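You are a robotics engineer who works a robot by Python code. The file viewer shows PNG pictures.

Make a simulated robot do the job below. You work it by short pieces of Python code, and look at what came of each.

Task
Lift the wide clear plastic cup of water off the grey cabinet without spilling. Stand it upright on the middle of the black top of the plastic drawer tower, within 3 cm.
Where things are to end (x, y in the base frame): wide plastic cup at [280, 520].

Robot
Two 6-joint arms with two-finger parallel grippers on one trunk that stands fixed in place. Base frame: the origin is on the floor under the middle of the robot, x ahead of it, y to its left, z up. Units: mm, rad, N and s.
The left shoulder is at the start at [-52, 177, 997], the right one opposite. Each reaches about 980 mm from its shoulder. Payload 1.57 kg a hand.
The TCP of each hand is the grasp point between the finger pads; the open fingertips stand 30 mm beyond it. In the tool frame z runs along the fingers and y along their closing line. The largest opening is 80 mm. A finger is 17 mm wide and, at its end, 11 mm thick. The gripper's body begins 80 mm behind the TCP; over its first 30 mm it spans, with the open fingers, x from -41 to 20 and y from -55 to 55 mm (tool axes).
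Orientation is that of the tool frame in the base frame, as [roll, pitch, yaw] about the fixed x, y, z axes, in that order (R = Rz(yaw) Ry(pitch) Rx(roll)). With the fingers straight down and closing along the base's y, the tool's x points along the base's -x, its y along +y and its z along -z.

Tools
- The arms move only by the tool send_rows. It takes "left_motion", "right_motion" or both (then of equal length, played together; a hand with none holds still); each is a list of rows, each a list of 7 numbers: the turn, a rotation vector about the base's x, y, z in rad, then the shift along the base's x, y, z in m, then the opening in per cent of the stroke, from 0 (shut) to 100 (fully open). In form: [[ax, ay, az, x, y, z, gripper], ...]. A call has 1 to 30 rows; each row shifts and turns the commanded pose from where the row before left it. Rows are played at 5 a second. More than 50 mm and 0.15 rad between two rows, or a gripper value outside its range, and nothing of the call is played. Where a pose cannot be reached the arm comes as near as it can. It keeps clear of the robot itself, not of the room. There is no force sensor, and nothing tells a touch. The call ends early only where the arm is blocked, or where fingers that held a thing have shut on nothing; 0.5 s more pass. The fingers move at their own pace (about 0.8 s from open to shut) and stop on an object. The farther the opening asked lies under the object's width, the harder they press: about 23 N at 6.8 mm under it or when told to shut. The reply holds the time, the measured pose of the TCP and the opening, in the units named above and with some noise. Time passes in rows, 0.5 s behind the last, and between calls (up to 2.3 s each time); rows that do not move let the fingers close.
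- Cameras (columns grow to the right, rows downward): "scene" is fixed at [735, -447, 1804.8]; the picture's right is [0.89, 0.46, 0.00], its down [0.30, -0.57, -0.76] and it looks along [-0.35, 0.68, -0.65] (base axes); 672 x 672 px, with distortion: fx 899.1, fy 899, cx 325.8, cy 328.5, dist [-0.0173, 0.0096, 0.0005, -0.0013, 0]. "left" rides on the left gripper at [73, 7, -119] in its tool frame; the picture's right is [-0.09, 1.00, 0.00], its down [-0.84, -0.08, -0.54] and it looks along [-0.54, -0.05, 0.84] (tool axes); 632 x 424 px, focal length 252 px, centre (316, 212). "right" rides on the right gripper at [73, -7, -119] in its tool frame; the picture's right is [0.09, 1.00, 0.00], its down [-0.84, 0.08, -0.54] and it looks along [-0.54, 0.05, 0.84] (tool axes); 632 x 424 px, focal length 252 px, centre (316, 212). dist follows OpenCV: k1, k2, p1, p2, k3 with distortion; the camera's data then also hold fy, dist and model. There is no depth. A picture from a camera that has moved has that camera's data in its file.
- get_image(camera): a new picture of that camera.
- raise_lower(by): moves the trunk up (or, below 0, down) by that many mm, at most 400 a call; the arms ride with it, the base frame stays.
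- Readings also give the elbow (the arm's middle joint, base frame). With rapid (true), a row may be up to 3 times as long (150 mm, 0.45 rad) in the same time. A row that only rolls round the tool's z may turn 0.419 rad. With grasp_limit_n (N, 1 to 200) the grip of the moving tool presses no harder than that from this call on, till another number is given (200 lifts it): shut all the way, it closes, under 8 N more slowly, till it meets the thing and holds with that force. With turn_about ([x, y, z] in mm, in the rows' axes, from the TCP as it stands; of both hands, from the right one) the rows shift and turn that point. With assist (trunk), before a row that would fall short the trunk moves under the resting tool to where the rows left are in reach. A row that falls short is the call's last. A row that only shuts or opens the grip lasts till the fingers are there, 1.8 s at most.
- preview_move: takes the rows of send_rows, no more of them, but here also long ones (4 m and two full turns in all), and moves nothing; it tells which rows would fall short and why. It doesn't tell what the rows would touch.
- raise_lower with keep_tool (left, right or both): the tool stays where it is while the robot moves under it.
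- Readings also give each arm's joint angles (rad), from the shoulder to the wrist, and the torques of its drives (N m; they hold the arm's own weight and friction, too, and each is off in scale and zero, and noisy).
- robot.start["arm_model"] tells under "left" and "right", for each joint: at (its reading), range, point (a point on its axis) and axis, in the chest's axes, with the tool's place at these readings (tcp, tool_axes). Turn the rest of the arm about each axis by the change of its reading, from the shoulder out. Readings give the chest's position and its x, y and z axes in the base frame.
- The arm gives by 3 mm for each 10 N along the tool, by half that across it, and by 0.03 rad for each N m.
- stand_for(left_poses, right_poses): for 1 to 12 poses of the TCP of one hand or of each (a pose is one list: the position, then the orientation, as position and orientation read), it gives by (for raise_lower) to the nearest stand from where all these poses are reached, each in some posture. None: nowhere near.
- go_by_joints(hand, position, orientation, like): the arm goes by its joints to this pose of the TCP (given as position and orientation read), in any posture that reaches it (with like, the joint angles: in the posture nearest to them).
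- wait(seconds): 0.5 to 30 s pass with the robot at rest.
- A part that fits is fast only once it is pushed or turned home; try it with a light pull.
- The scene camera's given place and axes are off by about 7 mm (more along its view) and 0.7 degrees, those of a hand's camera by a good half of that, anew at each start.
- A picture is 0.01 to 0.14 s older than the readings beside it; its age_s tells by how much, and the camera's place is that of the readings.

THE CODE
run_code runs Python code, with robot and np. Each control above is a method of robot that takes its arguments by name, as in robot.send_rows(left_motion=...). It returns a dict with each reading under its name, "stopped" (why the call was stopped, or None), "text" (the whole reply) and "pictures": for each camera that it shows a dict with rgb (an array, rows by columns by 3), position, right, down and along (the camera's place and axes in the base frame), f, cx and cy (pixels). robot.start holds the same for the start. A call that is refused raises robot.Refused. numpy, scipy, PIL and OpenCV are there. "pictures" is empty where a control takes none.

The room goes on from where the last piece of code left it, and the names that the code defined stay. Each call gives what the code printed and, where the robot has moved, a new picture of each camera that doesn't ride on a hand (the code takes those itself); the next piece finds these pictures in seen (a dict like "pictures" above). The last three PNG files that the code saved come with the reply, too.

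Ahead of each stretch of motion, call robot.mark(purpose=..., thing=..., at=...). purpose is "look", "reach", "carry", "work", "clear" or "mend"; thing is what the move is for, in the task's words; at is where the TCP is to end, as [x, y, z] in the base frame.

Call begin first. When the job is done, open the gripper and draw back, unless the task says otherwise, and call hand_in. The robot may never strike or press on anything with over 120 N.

Request:
begin()

```text
The code runs in /workdir/runs/start0.
clock: 0.0
left_position: [315.5, 358.6, 1232.4]
left_orientation: [3.141, 0.001, -3.141]
left_finger_gap: 79.8
left_joint angles: [0.543, -0.063, 0.0, 1.042, 0.072, 1.452, -0.546]
left_joint torques: [0.8, -9.99, -0.35, -8.72, 0.02, 0.09, 0.01]
left_elbow: [-22.9, 168.3, 1339.2]
right_position: [348.5, 45.8, 1165.7]
right_orientation: [-3.141, -0.001, 3.141]
right_finger_gap: 80.0
right_joint angles: [-0.578, 0.017, 0.0, 1.26, -0.075, 1.456, 0.581]
right_joint torques: [-0.81, -9.14, -0.58, -14.29, 0.01, -0.12, 0.04]
right_elbow: [-0.2, -175.1, 1335.4]
trunk travel left (down, up): [-279.0, 49.0]
chest position: [-82.3, 1.2, 1002.1]
chest axes: [[0.9904, 0.0002, -0.1381], [-0.0002, 1.0, 0.0], [0.1381, 0.0, 0.9904]]
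at 0 s; pictures: scene
```

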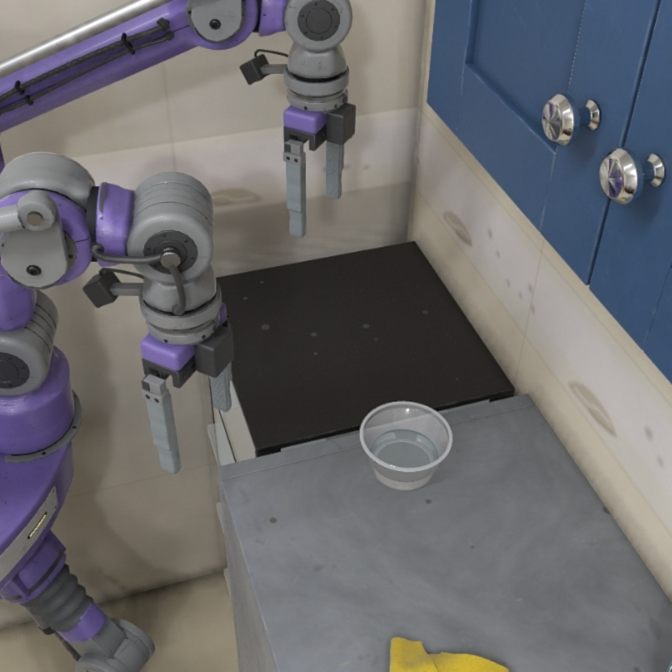

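```python
from PIL import Image
import json
print({k:v for k,v in robot.start.items() if k not in('pictures','text')})
P={}
for c in ['scene','left','right']:
    r=robot.get_image(camera=c)
    p=r['pictures'][c]; P[c]=p
    print(c,{k:v for k,v in p.items() if k!='rgb'})
    im=Image.fromarray(p['rgb']); im=im.resize((im.width*2,im.height*2),Image.LANCZOS); im.save(c+'0.png')
```

```text
{'stopped': None, 'clock': 0.0, 'left_position': [315.5, 358.6, 1232.4], 'left_orientation': [3.141, 0.001, -3.141], 'left_finger_gap': 79.8, 'left_joint angles': [0.543, -0.063, 0.0, 1.042, 0.072, 1.452, -0.546], 'left_joint torques': [0.8, -9.99, -0.35, -8.72, 0.02, 0.09, 0.01], 'left_elbow': [-22.9, 168.3, 1339.2], 'right_position': [348.5, 45.8, 1165.7], 'right_orientation': [-3.141, -0.001, 3.141], 'right_finger_gap': 80.0, 'right_joint angles': [-0.578, 0.017, 0.0, 1.26, -0.075, 1.456, 0.581], 'right_joint torques': [-0.81, -9.14, -0.58, -14.29, 0.01, -0.12, 0.04], 'right_elbow': [-0.2, -175.1, 1335.4], 'trunk travel left (down, up)': [-279.0, 49.0], 'chest position': [-82.3, 1.2, 1002.1], 'chest axes': [[0.9904, 0.0002, -0.1381], [-0.0002, 1.0, 0.0], [0.1381, 0.0, 0.9904]], 'arm_model': {'left': {'at': [0.54262, -0.06231, 0.0, 1.04109, 0.07191, 1.45229, -0.54664], 'range': [[-2.25147, 2.25147], [-0.90757, 1.46608], [0.0, 0.0], [0.48869, 2.9147], [-2.86234, 2.86234], [-2.00713, 2.00713], [-3.00197, 3.00197]], 'point': [[30.0, 176.6, -161.9], [30.0, 176.6, 0.0], [24.5, 173.3, 102.8], [11.7, 165.5, 342.5], [245.8, 306.7, 502.6], [331.5, 358.4, 502.6], [340.5, 358.4, 438.2]], 'axis': [[0.0, 0.0, 1.0], [0.0, 0.0, 0.0], [0.0, 0.0, 0.0], [0.0, 0.0, 0.0], [-0.8564, -0.5164, 0.0], [-0.5151, 0.8541, -0.0718], [-0.1381, 0.0, 0.9904]], 'slides': [False, False, False, False, False, False, False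], 'tcp': [361.9, 358.4, 284.7], 'tool_axes': [[-0.9904, -0.0002, -0.1381], [-0.0002, 1.0, 0.0], [0.1381, 0.0, -0.9904]]}, 'right': {'at': [-0.57683, 0.0178, 0.0, 1.261, -0.07592, 1.45473, 0.58102], 'range': [[-2.25147, 2.25147], [-0.90757, 1.46608], [0.0, 0.0], [0.48869, 2.9147], [-2.86234, 2.86234], [-2.00713, 2.00713], [-3.00197, 3.00197]], 'point': [[30.0, -176.6, -161.9], [30.0, -176.6, 0.0], [31.5, -175.6, 102.9], [35.1, -173.2, 343.1], [288.0, -8.7, 439.7], [371.8, 45.9, 439.7], [380.8, 45.9, 375.3]], 'axis': [[0.0, 0.0, -1.0], [0.0, 0.0, 0.0], [0.0, 0.0, 0.0], [0.0, 0.0, 0.0], [0.8382, 0.5454, 0.0], [-0.5439, 0.8357, -0.0758], [0.1381, 0.0, -0.9904]], 'slides': [False, False, False, False, False, False, False], 'tcp': [402.2, 45.9, 221.8], 'tool_axes': [[-0.9904, -0.0003, -0.1381], [-0.0003, 1.0, 0.0], [0.1381, 0.0, -0.9904]]}}}
scene {'position': array([ 735. , -447. , 1804.8]), 'right': array([0.8863, 0.4632, 0.    ]), 'down': array([ 0.2999, -0.5739, -0.762 ]), 'along': array([-0.3529,  0.6753, -0.6476]), 'f': 899.1, 'cx': 325.8, 'cy': 328.5, 'fy': 899.0, 'dist': array([-0.0173,  0.0096,  0.0005, -0.0013,  0.    ]), 'model': 'radial', 'age_s': 0.096}
left {'position': array([ 241.4,  365.5, 1353.4]), 'right': array([9.120e-02, 9.958e-01, 1.000e-04]), 'down': array([ 0.8362, -0.0767,  0.5429]), 'along': array([ 0.5406, -0.0495, -0.8398]), 'f': 252.3, 'cx': 316.0, 'cy': 212.0, 'age_s': 0.104}
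right {'position': array([ 273.5,   38.3, 1285.3]), 'right': array([-0.0921,  0.9957, -0.0014]), 'down': array([0.8371, 0.0782, 0.5413]), 'along': array([ 0.5391,  0.0487, -0.8409]), 'f': 252.3, 'cx': 316.0, 'cy': 212.0, 'age_s': 0.088}
at 0 s; pictures: scene0.png, left0.png, right0.png
```

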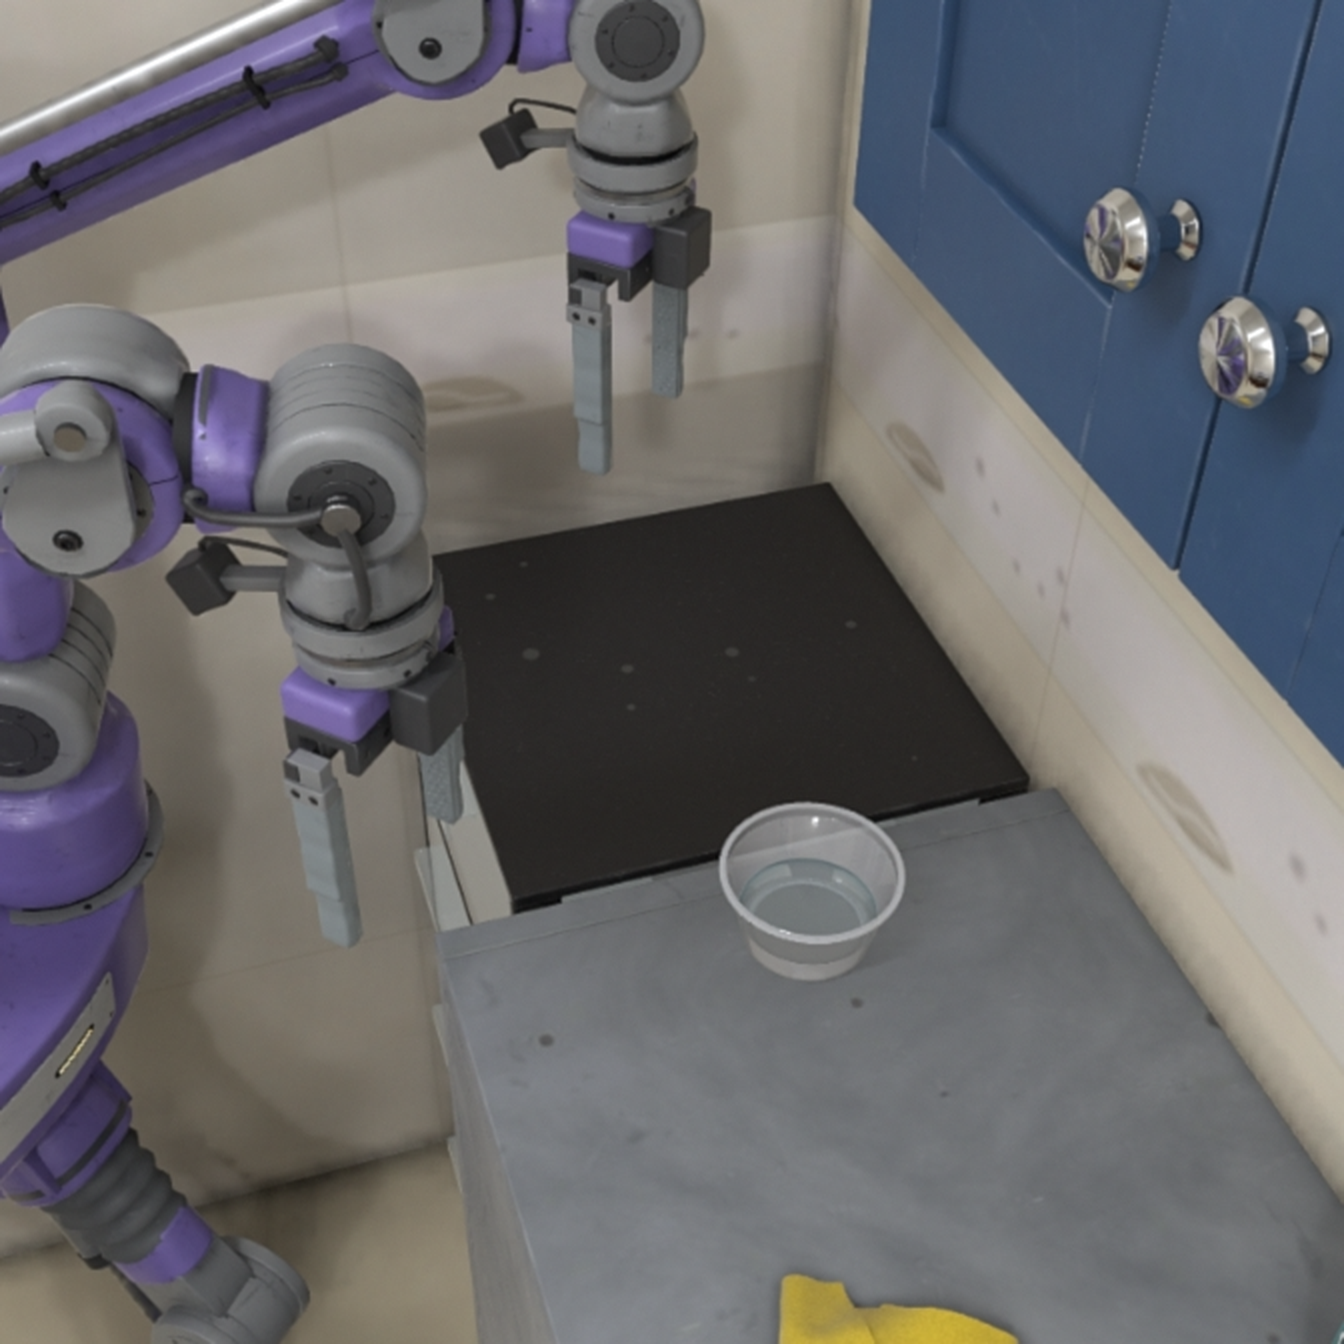

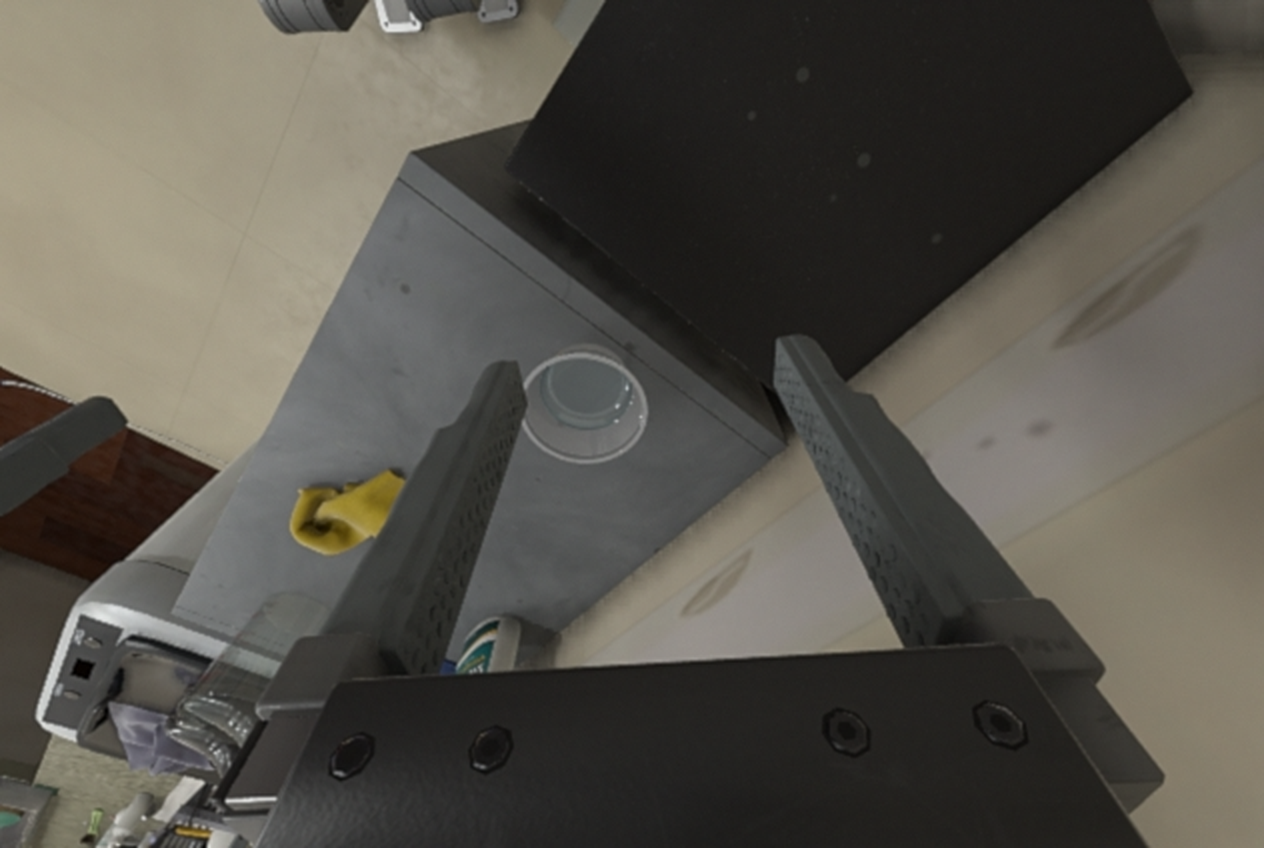

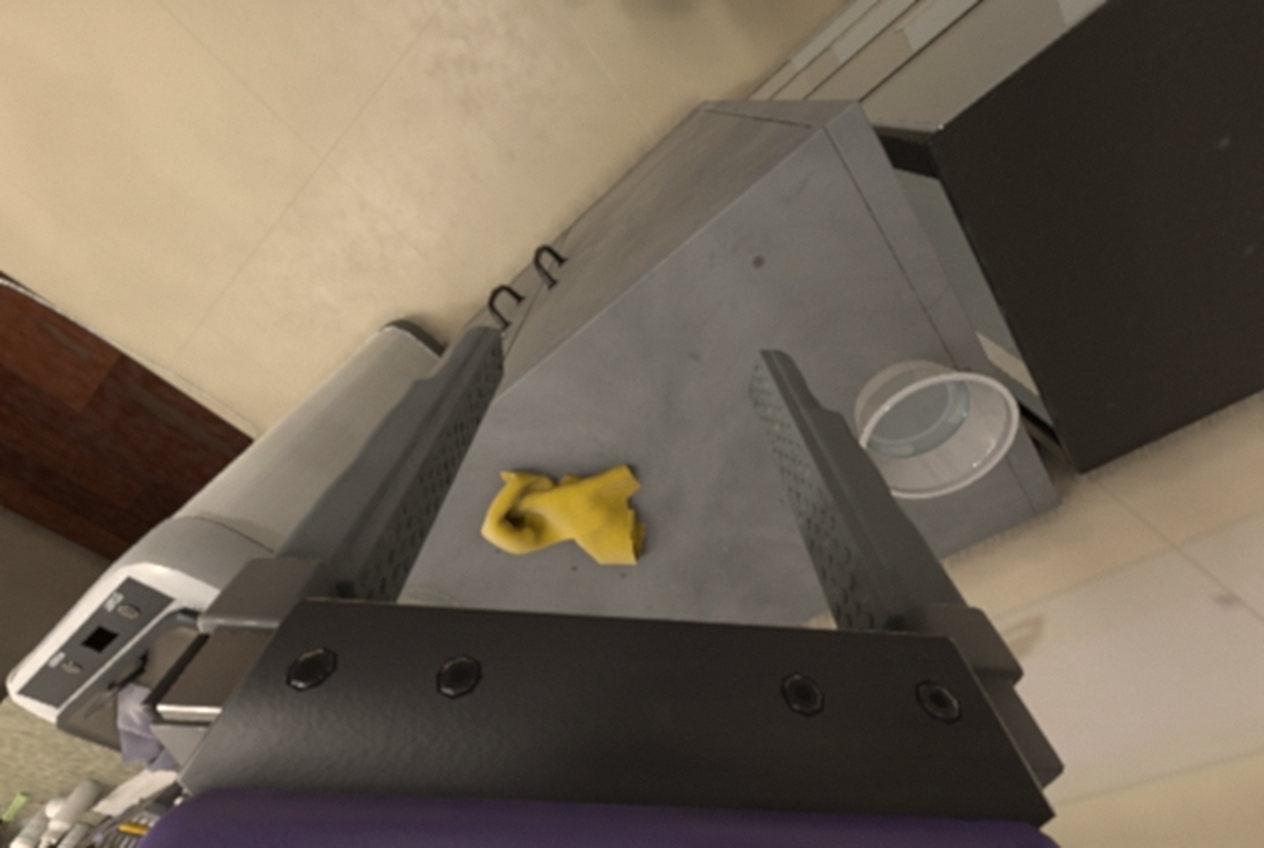

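```python
import cv2
from PIL import ImageDraw
def crop(p,box,s,name,pts=None):
    im=Image.fromarray(p['rgb']).crop(box); im=im.resize((im.width*s,im.height*s),Image.BICUBIC)
    d=ImageDraw.Draw(im)
    if pts is not None:
        for u,v in pts:
            x=(u+0.5-box[0])*s;y=(v+0.5-box[1])*s
            d.ellipse([x-1.5,y-1.5,x+1.5,y+1.5],fill=(255,0,0))
    im.save(name)
crop(P['scene'],(345,385,465,505),9,'a.png')
crop(P['left'],(245,155,345,255),10,'b.png')
crop(P['right'],(415,165,525,265),10,'c.png')
```

```text
at 0 s; pictures: a.png, b.png, c.png
```

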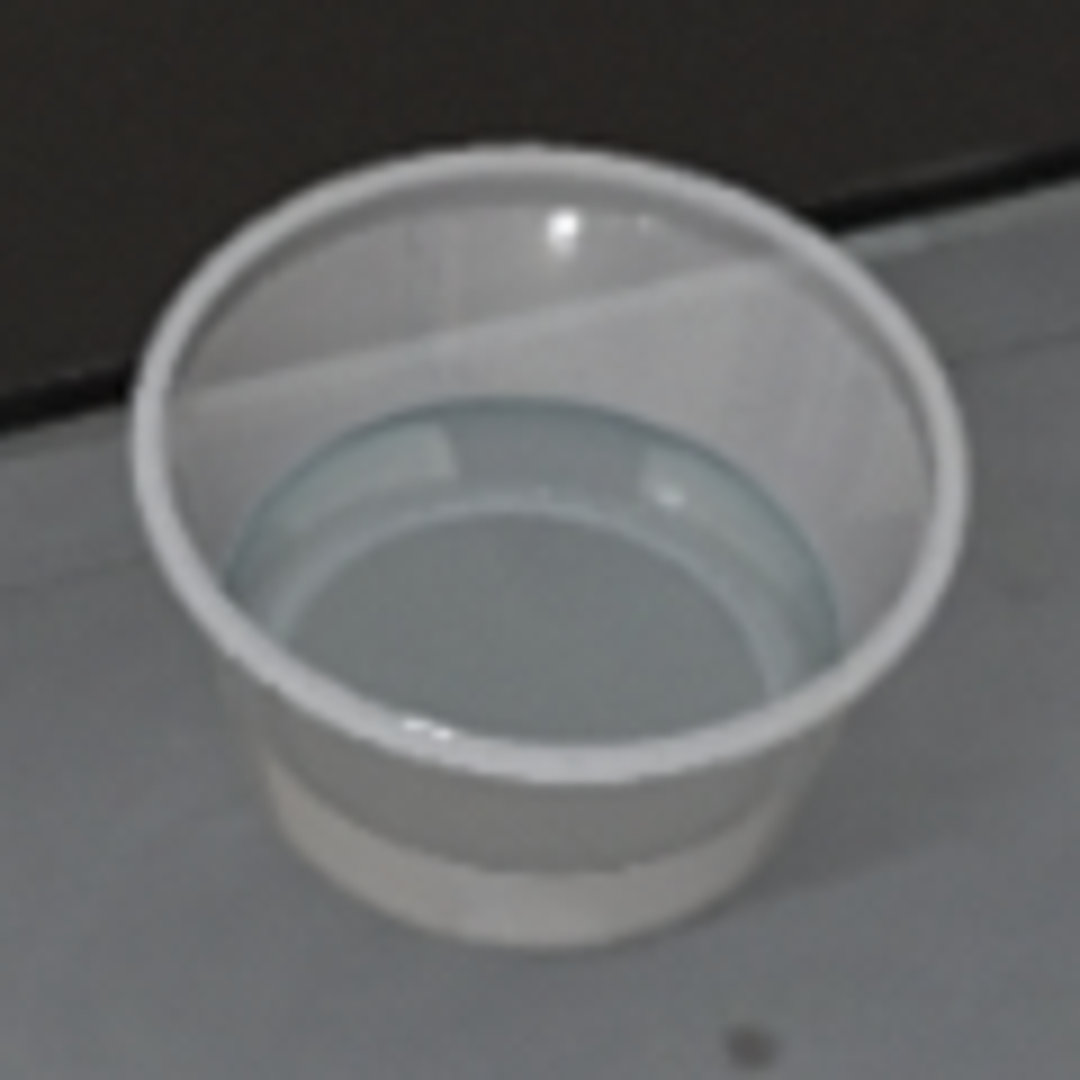

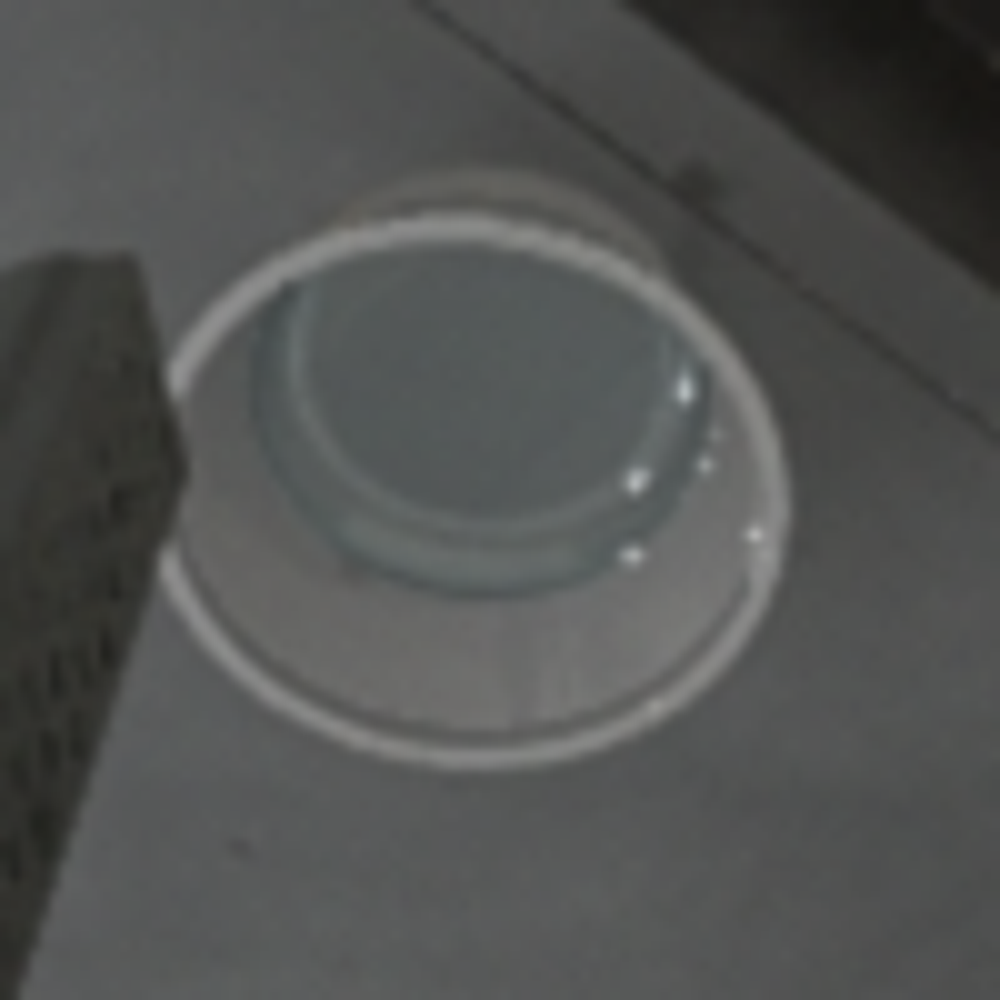

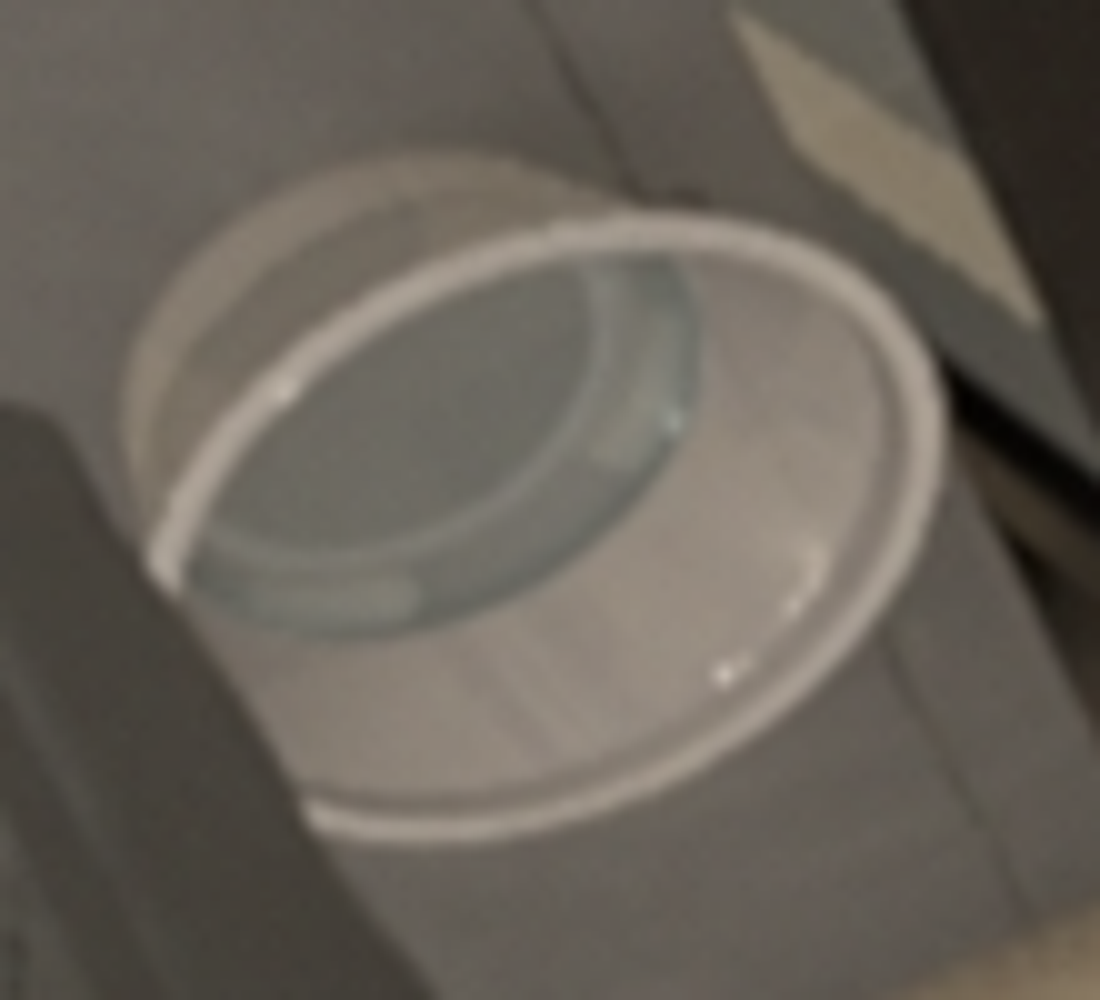

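```python
from scipy.optimize import least_squares
from scipy.spatial.transform import Rotation as Rot
def cam(p):
    R=np.array([p['right'],p['down'],p['along']],float)
    u,s,vt=np.linalg.svd(R); R=u@vt
    K=np.array([[p['f'],0,p['cx']],[0,p.get('fy',p['f']),p['cy']],[0,0,1]],float)
    return R,np.array(p['position'],float),K,np.array(p.get('dist',np.zeros(5)),float)
def proj(p,X):
    R,t,K,d=cam(p); X=np.atleast_2d(X).astype(float)
    Y=(X-t)@R.T
    return cv2.projectPoints(Y.reshape(-1,1,3),np.zeros(3),np.zeros(3),K,d)[0].reshape(-1,2)
def ray(p,uv):
    R,t,K,d=cam(p)
    n=cv2.undistortPoints(np.array(uv,float).reshape(-1,1,2),K,d).reshape(-1,2)
    v=np.c_[n,np.ones(len(n))]@R
    return t,v/np.linalg.norm(v,axis=1)[:,None]
def onz(p,uv,z):
    t,v=ray(p,uv); return t+v*((z-t[2])/v[:,2])[:,None]
def tri(obs):
    A=np.zeros((3,3));b=np.zeros(3)
    for p,uv in obs:
        t,v=ray(p,uv);v=v[0];M=np.eye(3)-np.outer(v,v);A+=M;b+=M@t
    X=np.linalg.solve(A,b)
    return X,[np.round(proj(p,X)[0]-np.array(uv),1) for p,uv in obs]
np.set_printoptions(precision=3,suppress=True)
h=lambda u,v:(u/2-.5,v/2-.5)
S,L,Rr=P['scene'],P['left'],P['right']
pts={
'greyspot':{'scene':h(546,1040),'left':h(405,289),'right':h(758,261)},
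'blk1':{'scene':h(531,654),'left':h(802,75),'right':None},
'blk2':{'scene':h(628,668),'left':h(802,75)},
'blk3':{'scene':h(631,707),'left':h(752,116),'right':h(1223,143)},
'blk4':{'scene':h(732,652),'left':h(864,160)},
'blk5':{'scene':h(851,624),'left':h(937,239)},
'blk6':{'scene':h(752,679),'left':h(833,198)},
'cornerfar':{'scene':h(829,483),'left':h(1193,92)},
'cornerwall':{'scene':h(1029,778),'right':h(1081,473)},
'cornerfront':{'scene':h(513,901),'left':h(507,168),'right':h(930,136)},
'greyfront':{'scene':h(439,933),'left':h(412,153),'right':h(857,101)},
'greywall':{'scene':h(1056,789),'left':h(785,445),'right':h(1059,502)},
}
for k,o in pts.items():
    print(k,*tri([(P[c],uv) for c,uv in o.items() if uv]))
cc=lambda box,s,l:np.array([(box[0]+u/s-.5,box[1]+v/s-.5) for u,v in l])
rim={'scene':cc((345,385),9,[(147,440),(170,350),(250,250),(380,180),(530,157),(700,190),(830,260),(920,370),(953,480),(920,595),(820,700),(700,750),(570,765),(420,738),(290,675),(190,575)]),
'left':cc((245,155),10,[(180,375),(250,295),(350,243),(450,227),(560,245),(660,300),(740,385),(778,500),(750,610),(660,705),(560,748),(470,760),(360,740),(250,680),(175,580)]),
'right':cc((415,165),10,[(165,560),(210,470),(285,388),(400,300),(550,240),(670,228),(790,255),(890,335),(927,430),(900,560),(810,670),(690,755),(550,812),(430,830),(320,818)])}
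def res(x):
    return np.concatenate([np.linalg.norm(onz(P[c],rim[c],x[2])[:,:2]-x[:2],axis=1)-x[3] for c in rim])
f=least_squares(res,[450,300,950,55]);print(f.x,np.std(f.fun))
for z in [f.x[2]-10,f.x[2],f.x[2]+10]:
  for c in rim:
    Q=onz(P[c],rim[c],z)[:,:2]
    g=least_squares(lambda x:np.linalg.norm(Q-x[:2],axis=1)-x[2],[450,300,55]);print(z,c,g.x,np.std(g.fun))
```

```text
greyspot [362.285 141.355 903.297] [array([6.5, 0.8]), array([-3.8, -2. ]), array([ 1.6, -1.9])]
blk1 [207.641 451.021 940.258] [array([26.6, -7.8]), array([-20.7, -26.5])]
blk2 [232.432 488.306 894.331] [array([ 4.5, -1. ]), array([-2.7, -4.3])]
blk3 [256.658 451.889 886.907] [array([5.8, 1.8]), array([-3.8, -3.1]), array([ 6.8, -2.9])]
blk4 [294.914 542.257 896.062] [array([ 3.7, -1.7]), array([-2.6, -3. ])]
blk5 [363.6   614.025 898.815] [array([ 2.4, -1.8]), array([-2.2, -1.8])]
blk6 [321.701 521.654 894.57 ] [array([ 3.6, -1.6]), array([-2.4, -2.7])]
cornerfar [273.329 773.922 906.985] [array([ 1.3, -1.3]), array([-2.2, -1. ])]
cornerwall [542.862 511.662 889.877] [array([-0.3,  1.4]), array([1.3, 0.4])]
cornerfront [273.688 249.412 877.716] [array([6.9, 1.2]), array([-4.3, -4.2]), array([ 2.1, -1.2])]
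greyfront [257.095 182.991 901.74 ] [array([6.3, 2.2]), array([-4.2, -2.7]), array([ 3. , -3.2])]
greywall [569.32  497.49  903.753] [array([2.1, 1. ]), array([-1.8, -0.8]), array([3.1, 0.2])]
[468.902 292.899 966.293  56.164] 4.079033036471851
956.2927389655598 scene [460.221 299.414  57.547] 0.602086772348702
956.2927389655598 left [478.993 297.405  57.102] 0.38088402605865146
956.2927389655598 right [476.786 297.75   57.281] 0.5180729439294783
966.2927389655598 scene [463.46  290.617  56.869] 0.5949909371095887
966.2927389655598 left [473.01  299.12   55.664] 0.3712925613982692
966.2927389655598 right [470.607 289.864  55.54 ] 0.5023263934642865
976.2927389655598 scene [466.698 281.821  56.191] 0.5878951018704986
976.2927389655598 left [467.026 300.835  54.226] 0.36170109673791273
976.2927389655598 right [464.428 281.978  53.799] 0.486579842999095
at 0 s; pictures: none, as the robot has not moved
```

```python
def avg(c,n=6):
    ps=[robot.get_image(camera=c)['pictures'][c] for _ in range(n)]
    p=dict(ps[-1]); p['rgb']=np.mean([q['rgb'].astype(float) for q in ps],0).round().astype(np.uint8)
    for k in ['position','right','down','along']: p[k]=np.mean([q[k] for q in ps],0)
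    return p
for c in P: P[c]=avg(c); print(c,P[c]['position'],P[c]['along'])
r=robot.get_image(camera='scene'); print(r['text'])
def mosaic(items,name,cols=2):
    ims=[]
    for p,box,s in items:
        im=Image.fromarray(p['rgb']).crop(box); ims.append(im.resize((im.width*s,im.height*s),Image.BICUBIC))
    w=max(i.width for i in ims);hh=max(i.height for i in ims)
    M=Image.new('RGB',(w*cols,hh*((len(ims)+cols-1)//cols)))
    for k,i in enumerate(ims): M.paste(i,((k%cols)*w,(k//cols)*hh))
    M.save(name)
def tips(pos,rpy,gap=80):
    R=Rot.from_euler('xyz',rpy).as_matrix()
    return np.array([np.array(pos)+R@np.array([x,s*(gap/2+y),30]) for s in(-1,1) for y in (0,11) for x in(-8.5,8.5)])
tl=tips(robot.start['left_position'],robot.start['left_orientation']);tr=tips(robot.start['right_position'],robot.start['right_orientation'])
crop(P['scene'],(270,160,360,250),11,'a.png',proj(P['scene'],tl))
crop(P['scene'],(140,375,250,485),9,'b.png',proj(P['scene'],tr))
crop(P['left'],(200,140,460,260),5,'c.png',proj(P['left'],tl))
```

```text
scene [ 735.  -447.  1804.8] [-0.353  0.675 -0.648]
left [ 241.4  365.5 1353.4] [ 0.541 -0.049 -0.84 ]
right [ 273.5   38.3 1285.3] [ 0.539  0.049 -0.841]
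taken
at 0 s; pictures: a.png, b.png, c.png
```

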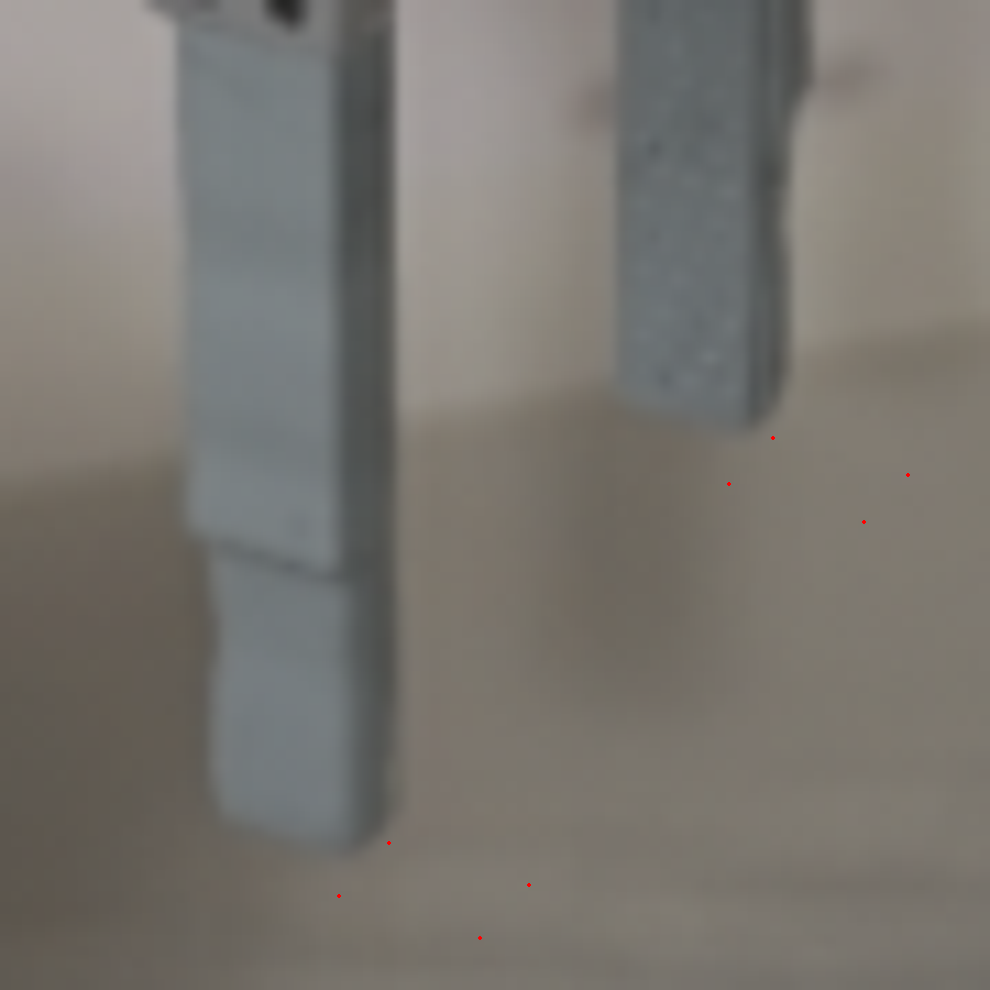

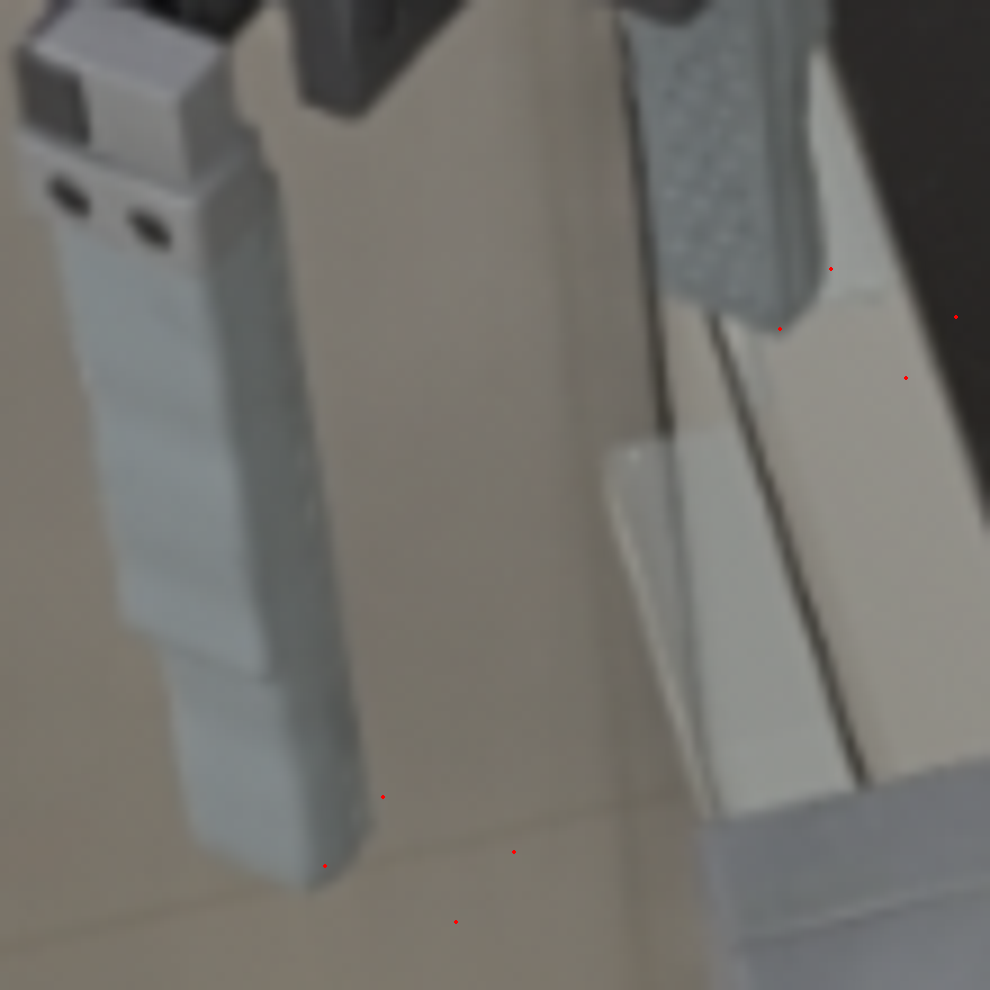

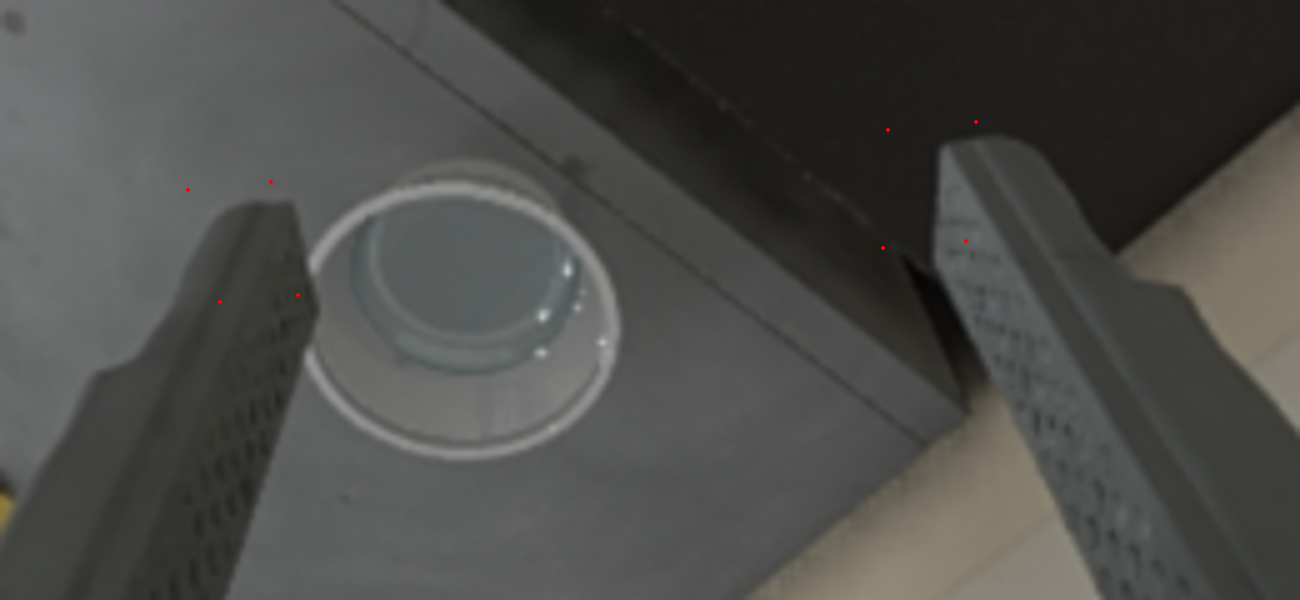

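```python
crop(P['right'],(200,140,460,260),5,'a.png',proj(P['right'],tr))
pts.pop('blk1')
pts['greyspot2']={'scene':h(857,1002),'left':h(490,430),'right':h(800,420)}
pts.pop('greyspot2')
def feat_mosaic(keys,name,W=12,s=10):
    M=Image.new('RGB',(len(keys)*2*W*s,3*2*W*s))
    for i,k in enumerate(keys):
        for j,c in enumerate(['scene','left','right']):
            uv=pts[k].get(c)
            if not uv: continue
            u0,v0=int(round(uv[0]))-W,int(round(uv[1]))-W
            a=np.array(Image.fromarray(P[c]['rgb']).crop((u0,v0,u0+2*W,v0+2*W))).astype(float)
            a=((a-a.min())/(a.max()-a.min()+1e-6))**0.7*255
            im=Image.fromarray(a.astype(np.uint8)).resize((2*W*s,2*W*s),Image.BICUBIC)
            d=ImageDraw.Draw(im);x=(uv[0]+.5-u0)*s;y=(uv[1]+.5-v0)*s
            d.ellipse([x-2,y-2,x+2,y+2],fill=(255,0,0));d.text((2,2),k+' '+c,fill=(255,255,0))
            M.paste(im,(i*2*W*s,j*2*W*s))
    M.save(name)
ks=list(pts);feat_mosaic(ks[:6],'b.png');feat_mosaic(ks[6:],'c.png')
```

```text
at 0 s; pictures: a.png, b.png, c.png
```

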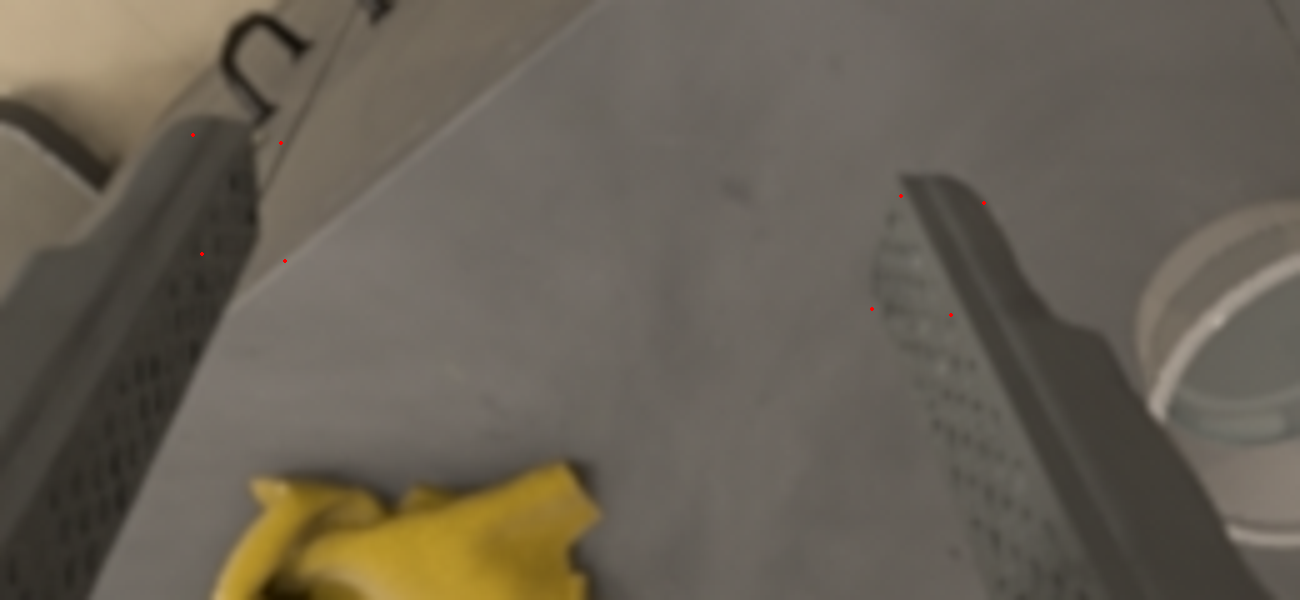

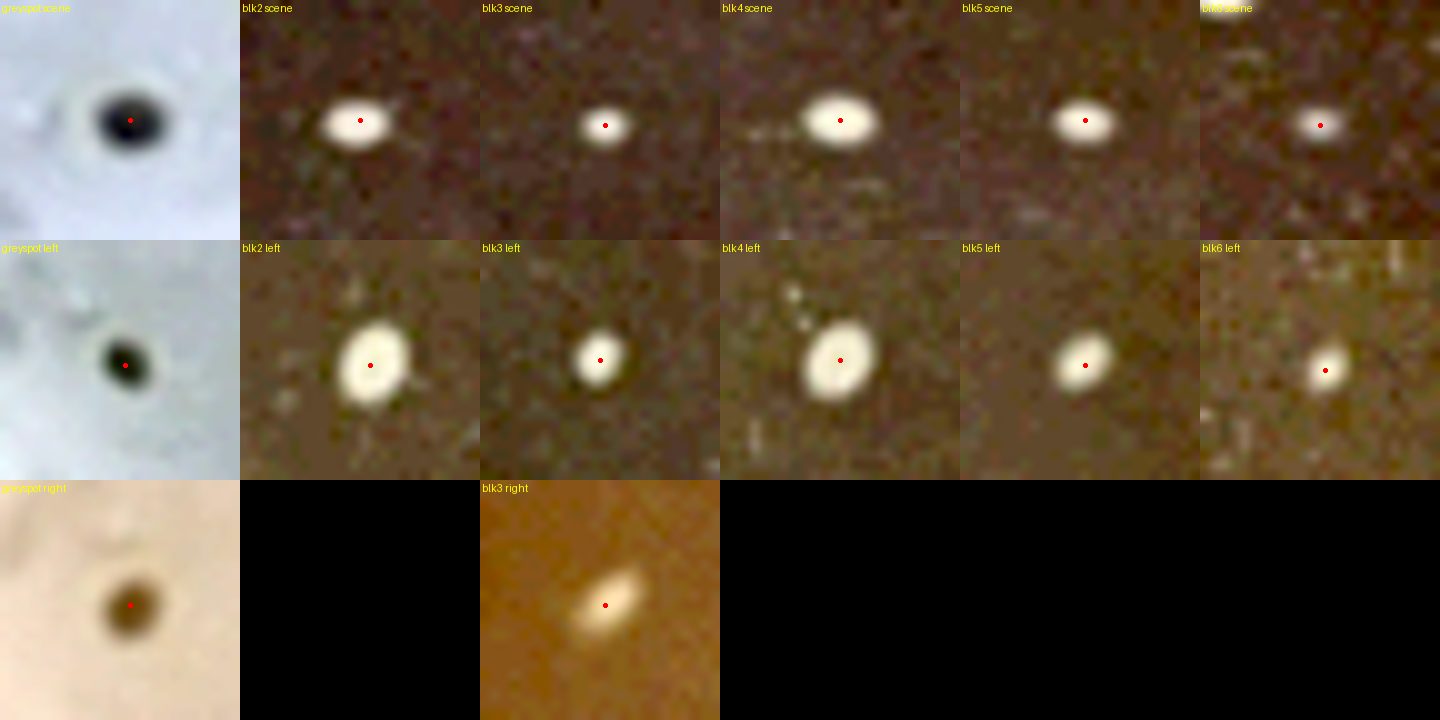

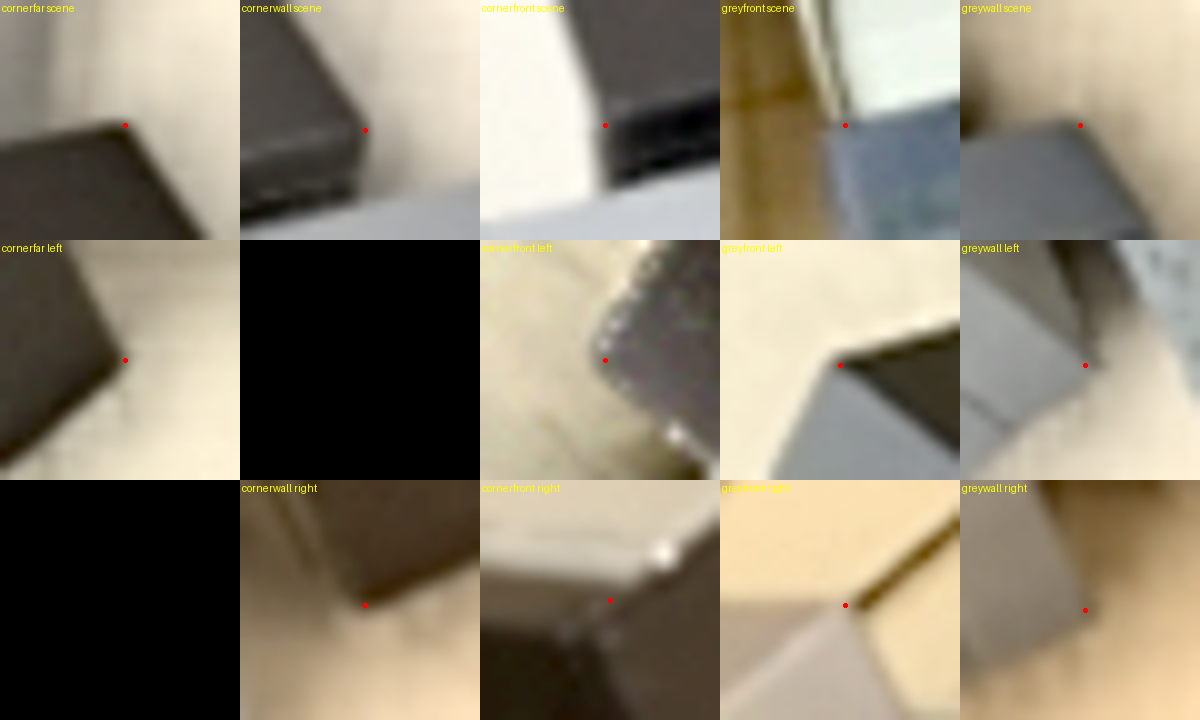

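```python
def adj(k,c,du,dv): u,v=pts[k][c]; pts[k][c]=(u+du,v+dv)
adj('greyspot','scene',0,.3);adj('greyspot','left',.1,-.2);adj('greyspot','right',.2,.3);adj('blk2','scene',-.3,.2);adj('blk2','left',.3,0);adj('blk3','left',-.1,-.2);adj('blk3','right',.3,-.3);adj('blk5','left',-.2,-.3);adj('blk6','left',.2,-.2)
adj('greyfront','scene',-1.8,0.2);adj('greyfront','left',-.5,-.5);adj('greyfront','right',.5,0);adj('greywall','scene',-.3,-.7);adj('greywall','left',1,0);adj('greywall','right',1,0.7)
adj('cornerfront','scene',-.5,-1.2);adj('cornerfront','left',-1,0);adj('cornerfront','right',-1.5,1.8);adj('cornerfar','scene',0,-.4)
# fingertip observations: (cam, hand, side, yoff(0 inner /1 outer), x, uv)
ft=[]
for (s,o,x),uv in zip([(-1,0,8.5),(-1,0,-8.5),(1,0,8.5),(1,0,-8.5)],cc((200,140),5,[(292,200),(320,312),(941,143),(935,262)])): ft.append(('left','left',s,o,x,uv))
for (s,o,x),uv in zip([(-1,0,8.5),(-1,0,-8.5),(1,0,8.5),(1,0,-8.5)],cc((200,140),5,[(253,121),(260,236),(900,173),(870,285)])): ft.append(('right','right',s,o,x,uv))
for (s,o,x),uv in zip([(1,0,8.5),(1,0,-8.5),(-1,1,8.5),(-1,1,-8.5)],cc((270,160),11,[(617,398),(750,434),(215,818),(352,858)])): ft.append(('scene','left',s,o,x,uv))
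for (s,o,x),uv in zip([(1,0,8.5),(1,0,-8.5),(-1,1,8.5),(-1,1,-8.5)],cc((140,375),9,[(660,290),(782,338),(192,840),(315,895)])): ft.append(('scene','right',s,o,x,uv))
pose0={hd:(np.array(robot.start[hd+'_position']),Rot.from_euler('xyz',robot.start[hd+'_orientation']).as_matrix()) for hd in('left','right')}
def corr(p,d):
    # d: rotation (cam frame), shift (cam frame)
    R,t,K,_=cam(p); R2=Rot.from_rotvec(d[:3]).as_matrix()@R
    q=dict(p);q['position']=t+R.T@d[3:6];q['right'],q['down'],q['along']=R2;return q
cn=['scene','left','right']
X0={k:tri([(P[c],uv) for c,uv in o.items() if uv])[0] for k,o in pts.items()}
base={'scene':cc((345,385),9,[(285,835),(350,895),(440,935),(550,950),(650,935),(730,890)]),
'left':cc((245,155),10,[(380,190),(440,170),(500,166),(570,182),(630,220)]),
'right':cc((415,165),10,[(122,400),(150,315),(220,230),(320,170),(420,148)])}
water={'scene':cc((345,385),9,[(228,565),(290,470),(400,410),(520,394),(650,418),(760,485),(830,590)]),
'left':cc((245,155),10,[(252,370),(275,480),(360,570),(480,600),(600,572),(680,490)]),
'right':cc((415,165),10,[(220,618),(340,642),(480,612),(610,530),(690,410),(698,310)])}
def circ_res(p,uv,c,z,r):
    Q=onz(p,uv,z);d=Q[:,:2]-c;d=d/np.linalg.norm(d,axis=1)[:,None]
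    A=np.c_[c+d*r,np.full(len(d),z)];T=np.c_[-d[:,1],d[:,0],np.zeros(len(d))]
    a=proj(p,A);t=proj(p,A+T*0.5)-a;t/=np.linalg.norm(t,axis=1)[:,None]
    e=uv-a;return e[:,0]*t[:,1]-e[:,1]*t[:,0]
def BA(x,extra=None):
    C={c:corr(P[c],x[6*i:6*i+6]) for i,c in enumerate(cn)}
    r=[x[0:3]/0.010,x[3:6]/np.array([6,6,10]),x[6:9]/0.006,x[9:12]/3.5,x[12:15]/0.006,x[15:18]/3.5]
    zg,zb=x[18:20];cx,cy,zr,rr,rb,zw,rw=x[20:27];g,tz,th=x[27:30]
    r.append([(g-40)/1.5,(tz-30)/1.5,(th-10)/2])
    for i,k in enumerate(pts):
        X=np.r_[x[30+2*i:32+2*i],zg if k.startswith('grey') else zb]
        sg=0.35 if k.startswith('blk') or 'spot' in k else 1.2
        for c,uv in pts[k].items():
            if uv: r.append((proj(C[c],X)[0]-uv)/sg)
    for c,hd,s,o,xx,uv in ft:
        X=pose0[hd][0]+pose0[hd][1]@np.array([xx,s*(g+o*th),tz]); r.append((proj(C[c],X)[0]-uv)/1.0)
    for c in cn:
        r.append(circ_res(C[c],rim[c],np.array([cx,cy]),zr,rr)/0.5)
        r.append(circ_res(C[c],base[c],np.array([cx,cy]),zg,rb)/0.8)
        r.append(circ_res(C[c],water[c],np.array([cx,cy]),zw,rw)/0.8)
    if extra: r+=extra(x)
    return np.concatenate(r)
x0=np.r_[np.zeros(18),900,892,469,293,966,56,38,920,42,40,30,10,np.concatenate([X0[k][:2] for k in pts])]
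F=least_squares(BA,x0,x_scale='jac');x=F.x
sd=np.sqrt(np.diag(np.linalg.inv(F.jac.T@F.jac)))
print(np.sqrt(np.mean(F.fun**2)),np.abs(F.fun).max());print(x[:18].reshape(3,6));print(x[18:30]);print(sd[18:30])
for i,k in enumerate(pts): print(k,x[30+2*i:32+2*i])
xb=x.copy();C={c:corr(P[c],x[6*i:6*i+6]) for i,c in enumerate(cn)}
```

```text
0.48436248374071317 1.6057114180164547
[[ 0.011 -0.007  0.004  5.648 -5.956 13.098]
 [ 0.01  -0.002  0.001 -5.01  -3.473  2.918]
 [-0.001  0.002  0.     2.122  3.215  2.161]]
[899.908 879.159 476.659 294.539 961.578  56.132  39.36  924.674  44.171
  40.94   29.289   9.918]
[1.914 2.366 0.802 0.787 1.724 0.183 0.54  2.202 0.73  0.342 1.289 0.983]
greyspot [369.552 142.653]
blk2 [240.461 491.641]
blk3 [263.711 453.994]
blk4 [303.643 547.687]
blk5 [373.206 622.929]
blk6 [330.811 526.174]
cornerfar [279.21  795.599]
cornerwall [554.525 522.395]
cornerfront [282.001 247.994]
greyfront [263.76  183.448]
greywall [578.263 500.172]
at 0 s; pictures: none, as the robot has not moved
```

```python
cup=xb[20:22].copy()
az=np.radians(40);u=np.array([np.cos(az),np.sin(az),0]);ez=np.array([0,0,1.])
def toolR(a):
    z=np.sin(a)*u-np.cos(a)*ez;y=np.cos(a)*u+np.sin(a)*ez
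    return np.c_[np.cross(y,z),y,z]
def ease(n):
    t=np.arange(n+1)/n;return (1-np.cos(np.pi*t))/2
def line_rows(p0,R0,p1,R1,g0,g1,n):
    s=ease(n);w=Rot.from_matrix(R1@R0.T).as_rotvec()
    return [[*map(float,w*d),*map(float,(p1-p0)*d/1000),float(g0+(g1-g0)*(i+1)/n)] for i,d in enumerate(np.diff(s))]
def pose(r): return np.array(r['left_position'],float),Rot.from_euler('xyz',r['left_orientation']).as_matrix()
a=np.radians(16);Rg=toolR(a)
G=np.r_[cup,964]-u*56.5
Pre=G-Rg[:,2]*58
p0,R0=pose0['left']
rows1=line_rows(p0,R0,Pre,Rg,100,45,13)
print(G,Pre,np.abs(np.array(rows1)).max(0))
T=np.r_[280,520,964-21]-u*56.5
z3=[0,0,0]
more=[z3+list((G-Pre)/1000)+[45],z3+[0,0,.05,45],z3+list((T-G)*[1,1,0]/1000)+[45],z3+[0,0,-.071,45],z3+list(-Rg[:,2]*.1)+[45]]
print(robot.preview_move(left_motion=rows1+more)['text'])
```

```text
[433.378 258.221 964.   ] [ 421.131  247.945 1019.753] [ 0.031  0.015  0.105  0.013  0.013  0.026 95.769]
left hand would fall short: row 18 (row 18: the arm would meet the robot's body; short by 8.0 mm and 0.0 rad; the last pose is in reach with the trunk moved by -150.0 mm; with assist the robot looks for a place from which the rows are in reach)
at 0 s; pictures: scene
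```

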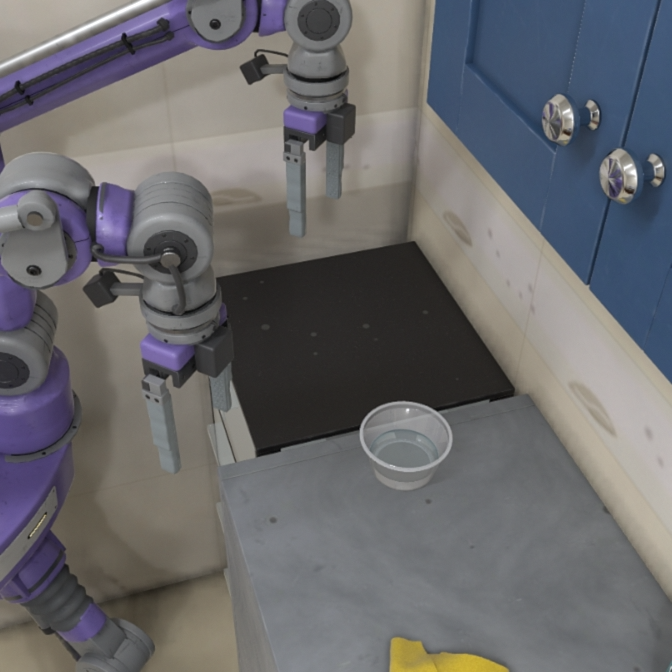

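```python
def plan(azd,azt,ad=16):
    global u
    u=np.array([np.cos(np.radians(azd)),np.sin(np.radians(azd)),0]);Rg=toolR(np.radians(ad))
    G=np.r_[cup,964]-u*56.5;Pre=G-Rg[:,2]*58
    rows=line_rows(p0,R0,Pre,Rg,100,45,13)
    u=np.array([np.cos(np.radians(azt)),np.sin(np.radians(azt)),0]);Rt=toolR(np.radians(ad))
    T=np.r_[280,520,964-21]-u*56.5
    more=[z3+list((G-Pre)/1000)+[45],z3+[0,0,.04,45],[0,0,np.radians(azt-azd)]+list((T-G)*[1,1,0]/1000)+[45],z3+[0,0,-.066,45],z3+list(-Rt[:,2]*.05)+[45],z3+[0,0,.08,45],z3+list(-u*.03)+[45],z3+list(-u*.03)+[45]]
    print(azd,azt,ad,robot.preview_move(left_motion=rows+more)['text'][:420])
for q in [(40,40),(40,40,22),(55,55),(40,70),(70,70),(25,25)]: plan(*q)
```

```text
40 40 16 left hand would fall short: row 20, 21 (row 20: the arm would meet the robot's body; short by 26.0 mm and 0.0 rad; the last pose is in reach with the trunk moved by -250.0 mm; with assist the robot looks for a place from which the rows are in reach)
40 40 22 left hand would fall short: row 19, 20, 21 (row 19: the arm would meet the robot's body; short by 68.0 mm and 0.0 rad; no clear posture reaches the last pose from here; it does with the tool turned by [0.192, 0.157, 0.105] rad about the base axes; with assist the robot looks for a place from which the rows are in reach)
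55 55 16 left hand would fall short: row 20, 21 (row 20: the arm would meet the robot's body; short by 18.0 mm and 0.0 rad; another posture of the arm reaches the last pose; with assist the robot looks for a place from which the rows are in reach)
40 70 16 every row is in reach
70 70 16 every row is in reach
25 25 16 left hand would fall short: row 21 (row 21: the arm would meet the robot's body; short by 32.0 mm and 0.0 rad; the last pose is in reach with the trunk moved by -200.0 mm; with assist the robot looks for a place from which the rows are in reach)
at 0 s; pictures: scene
```

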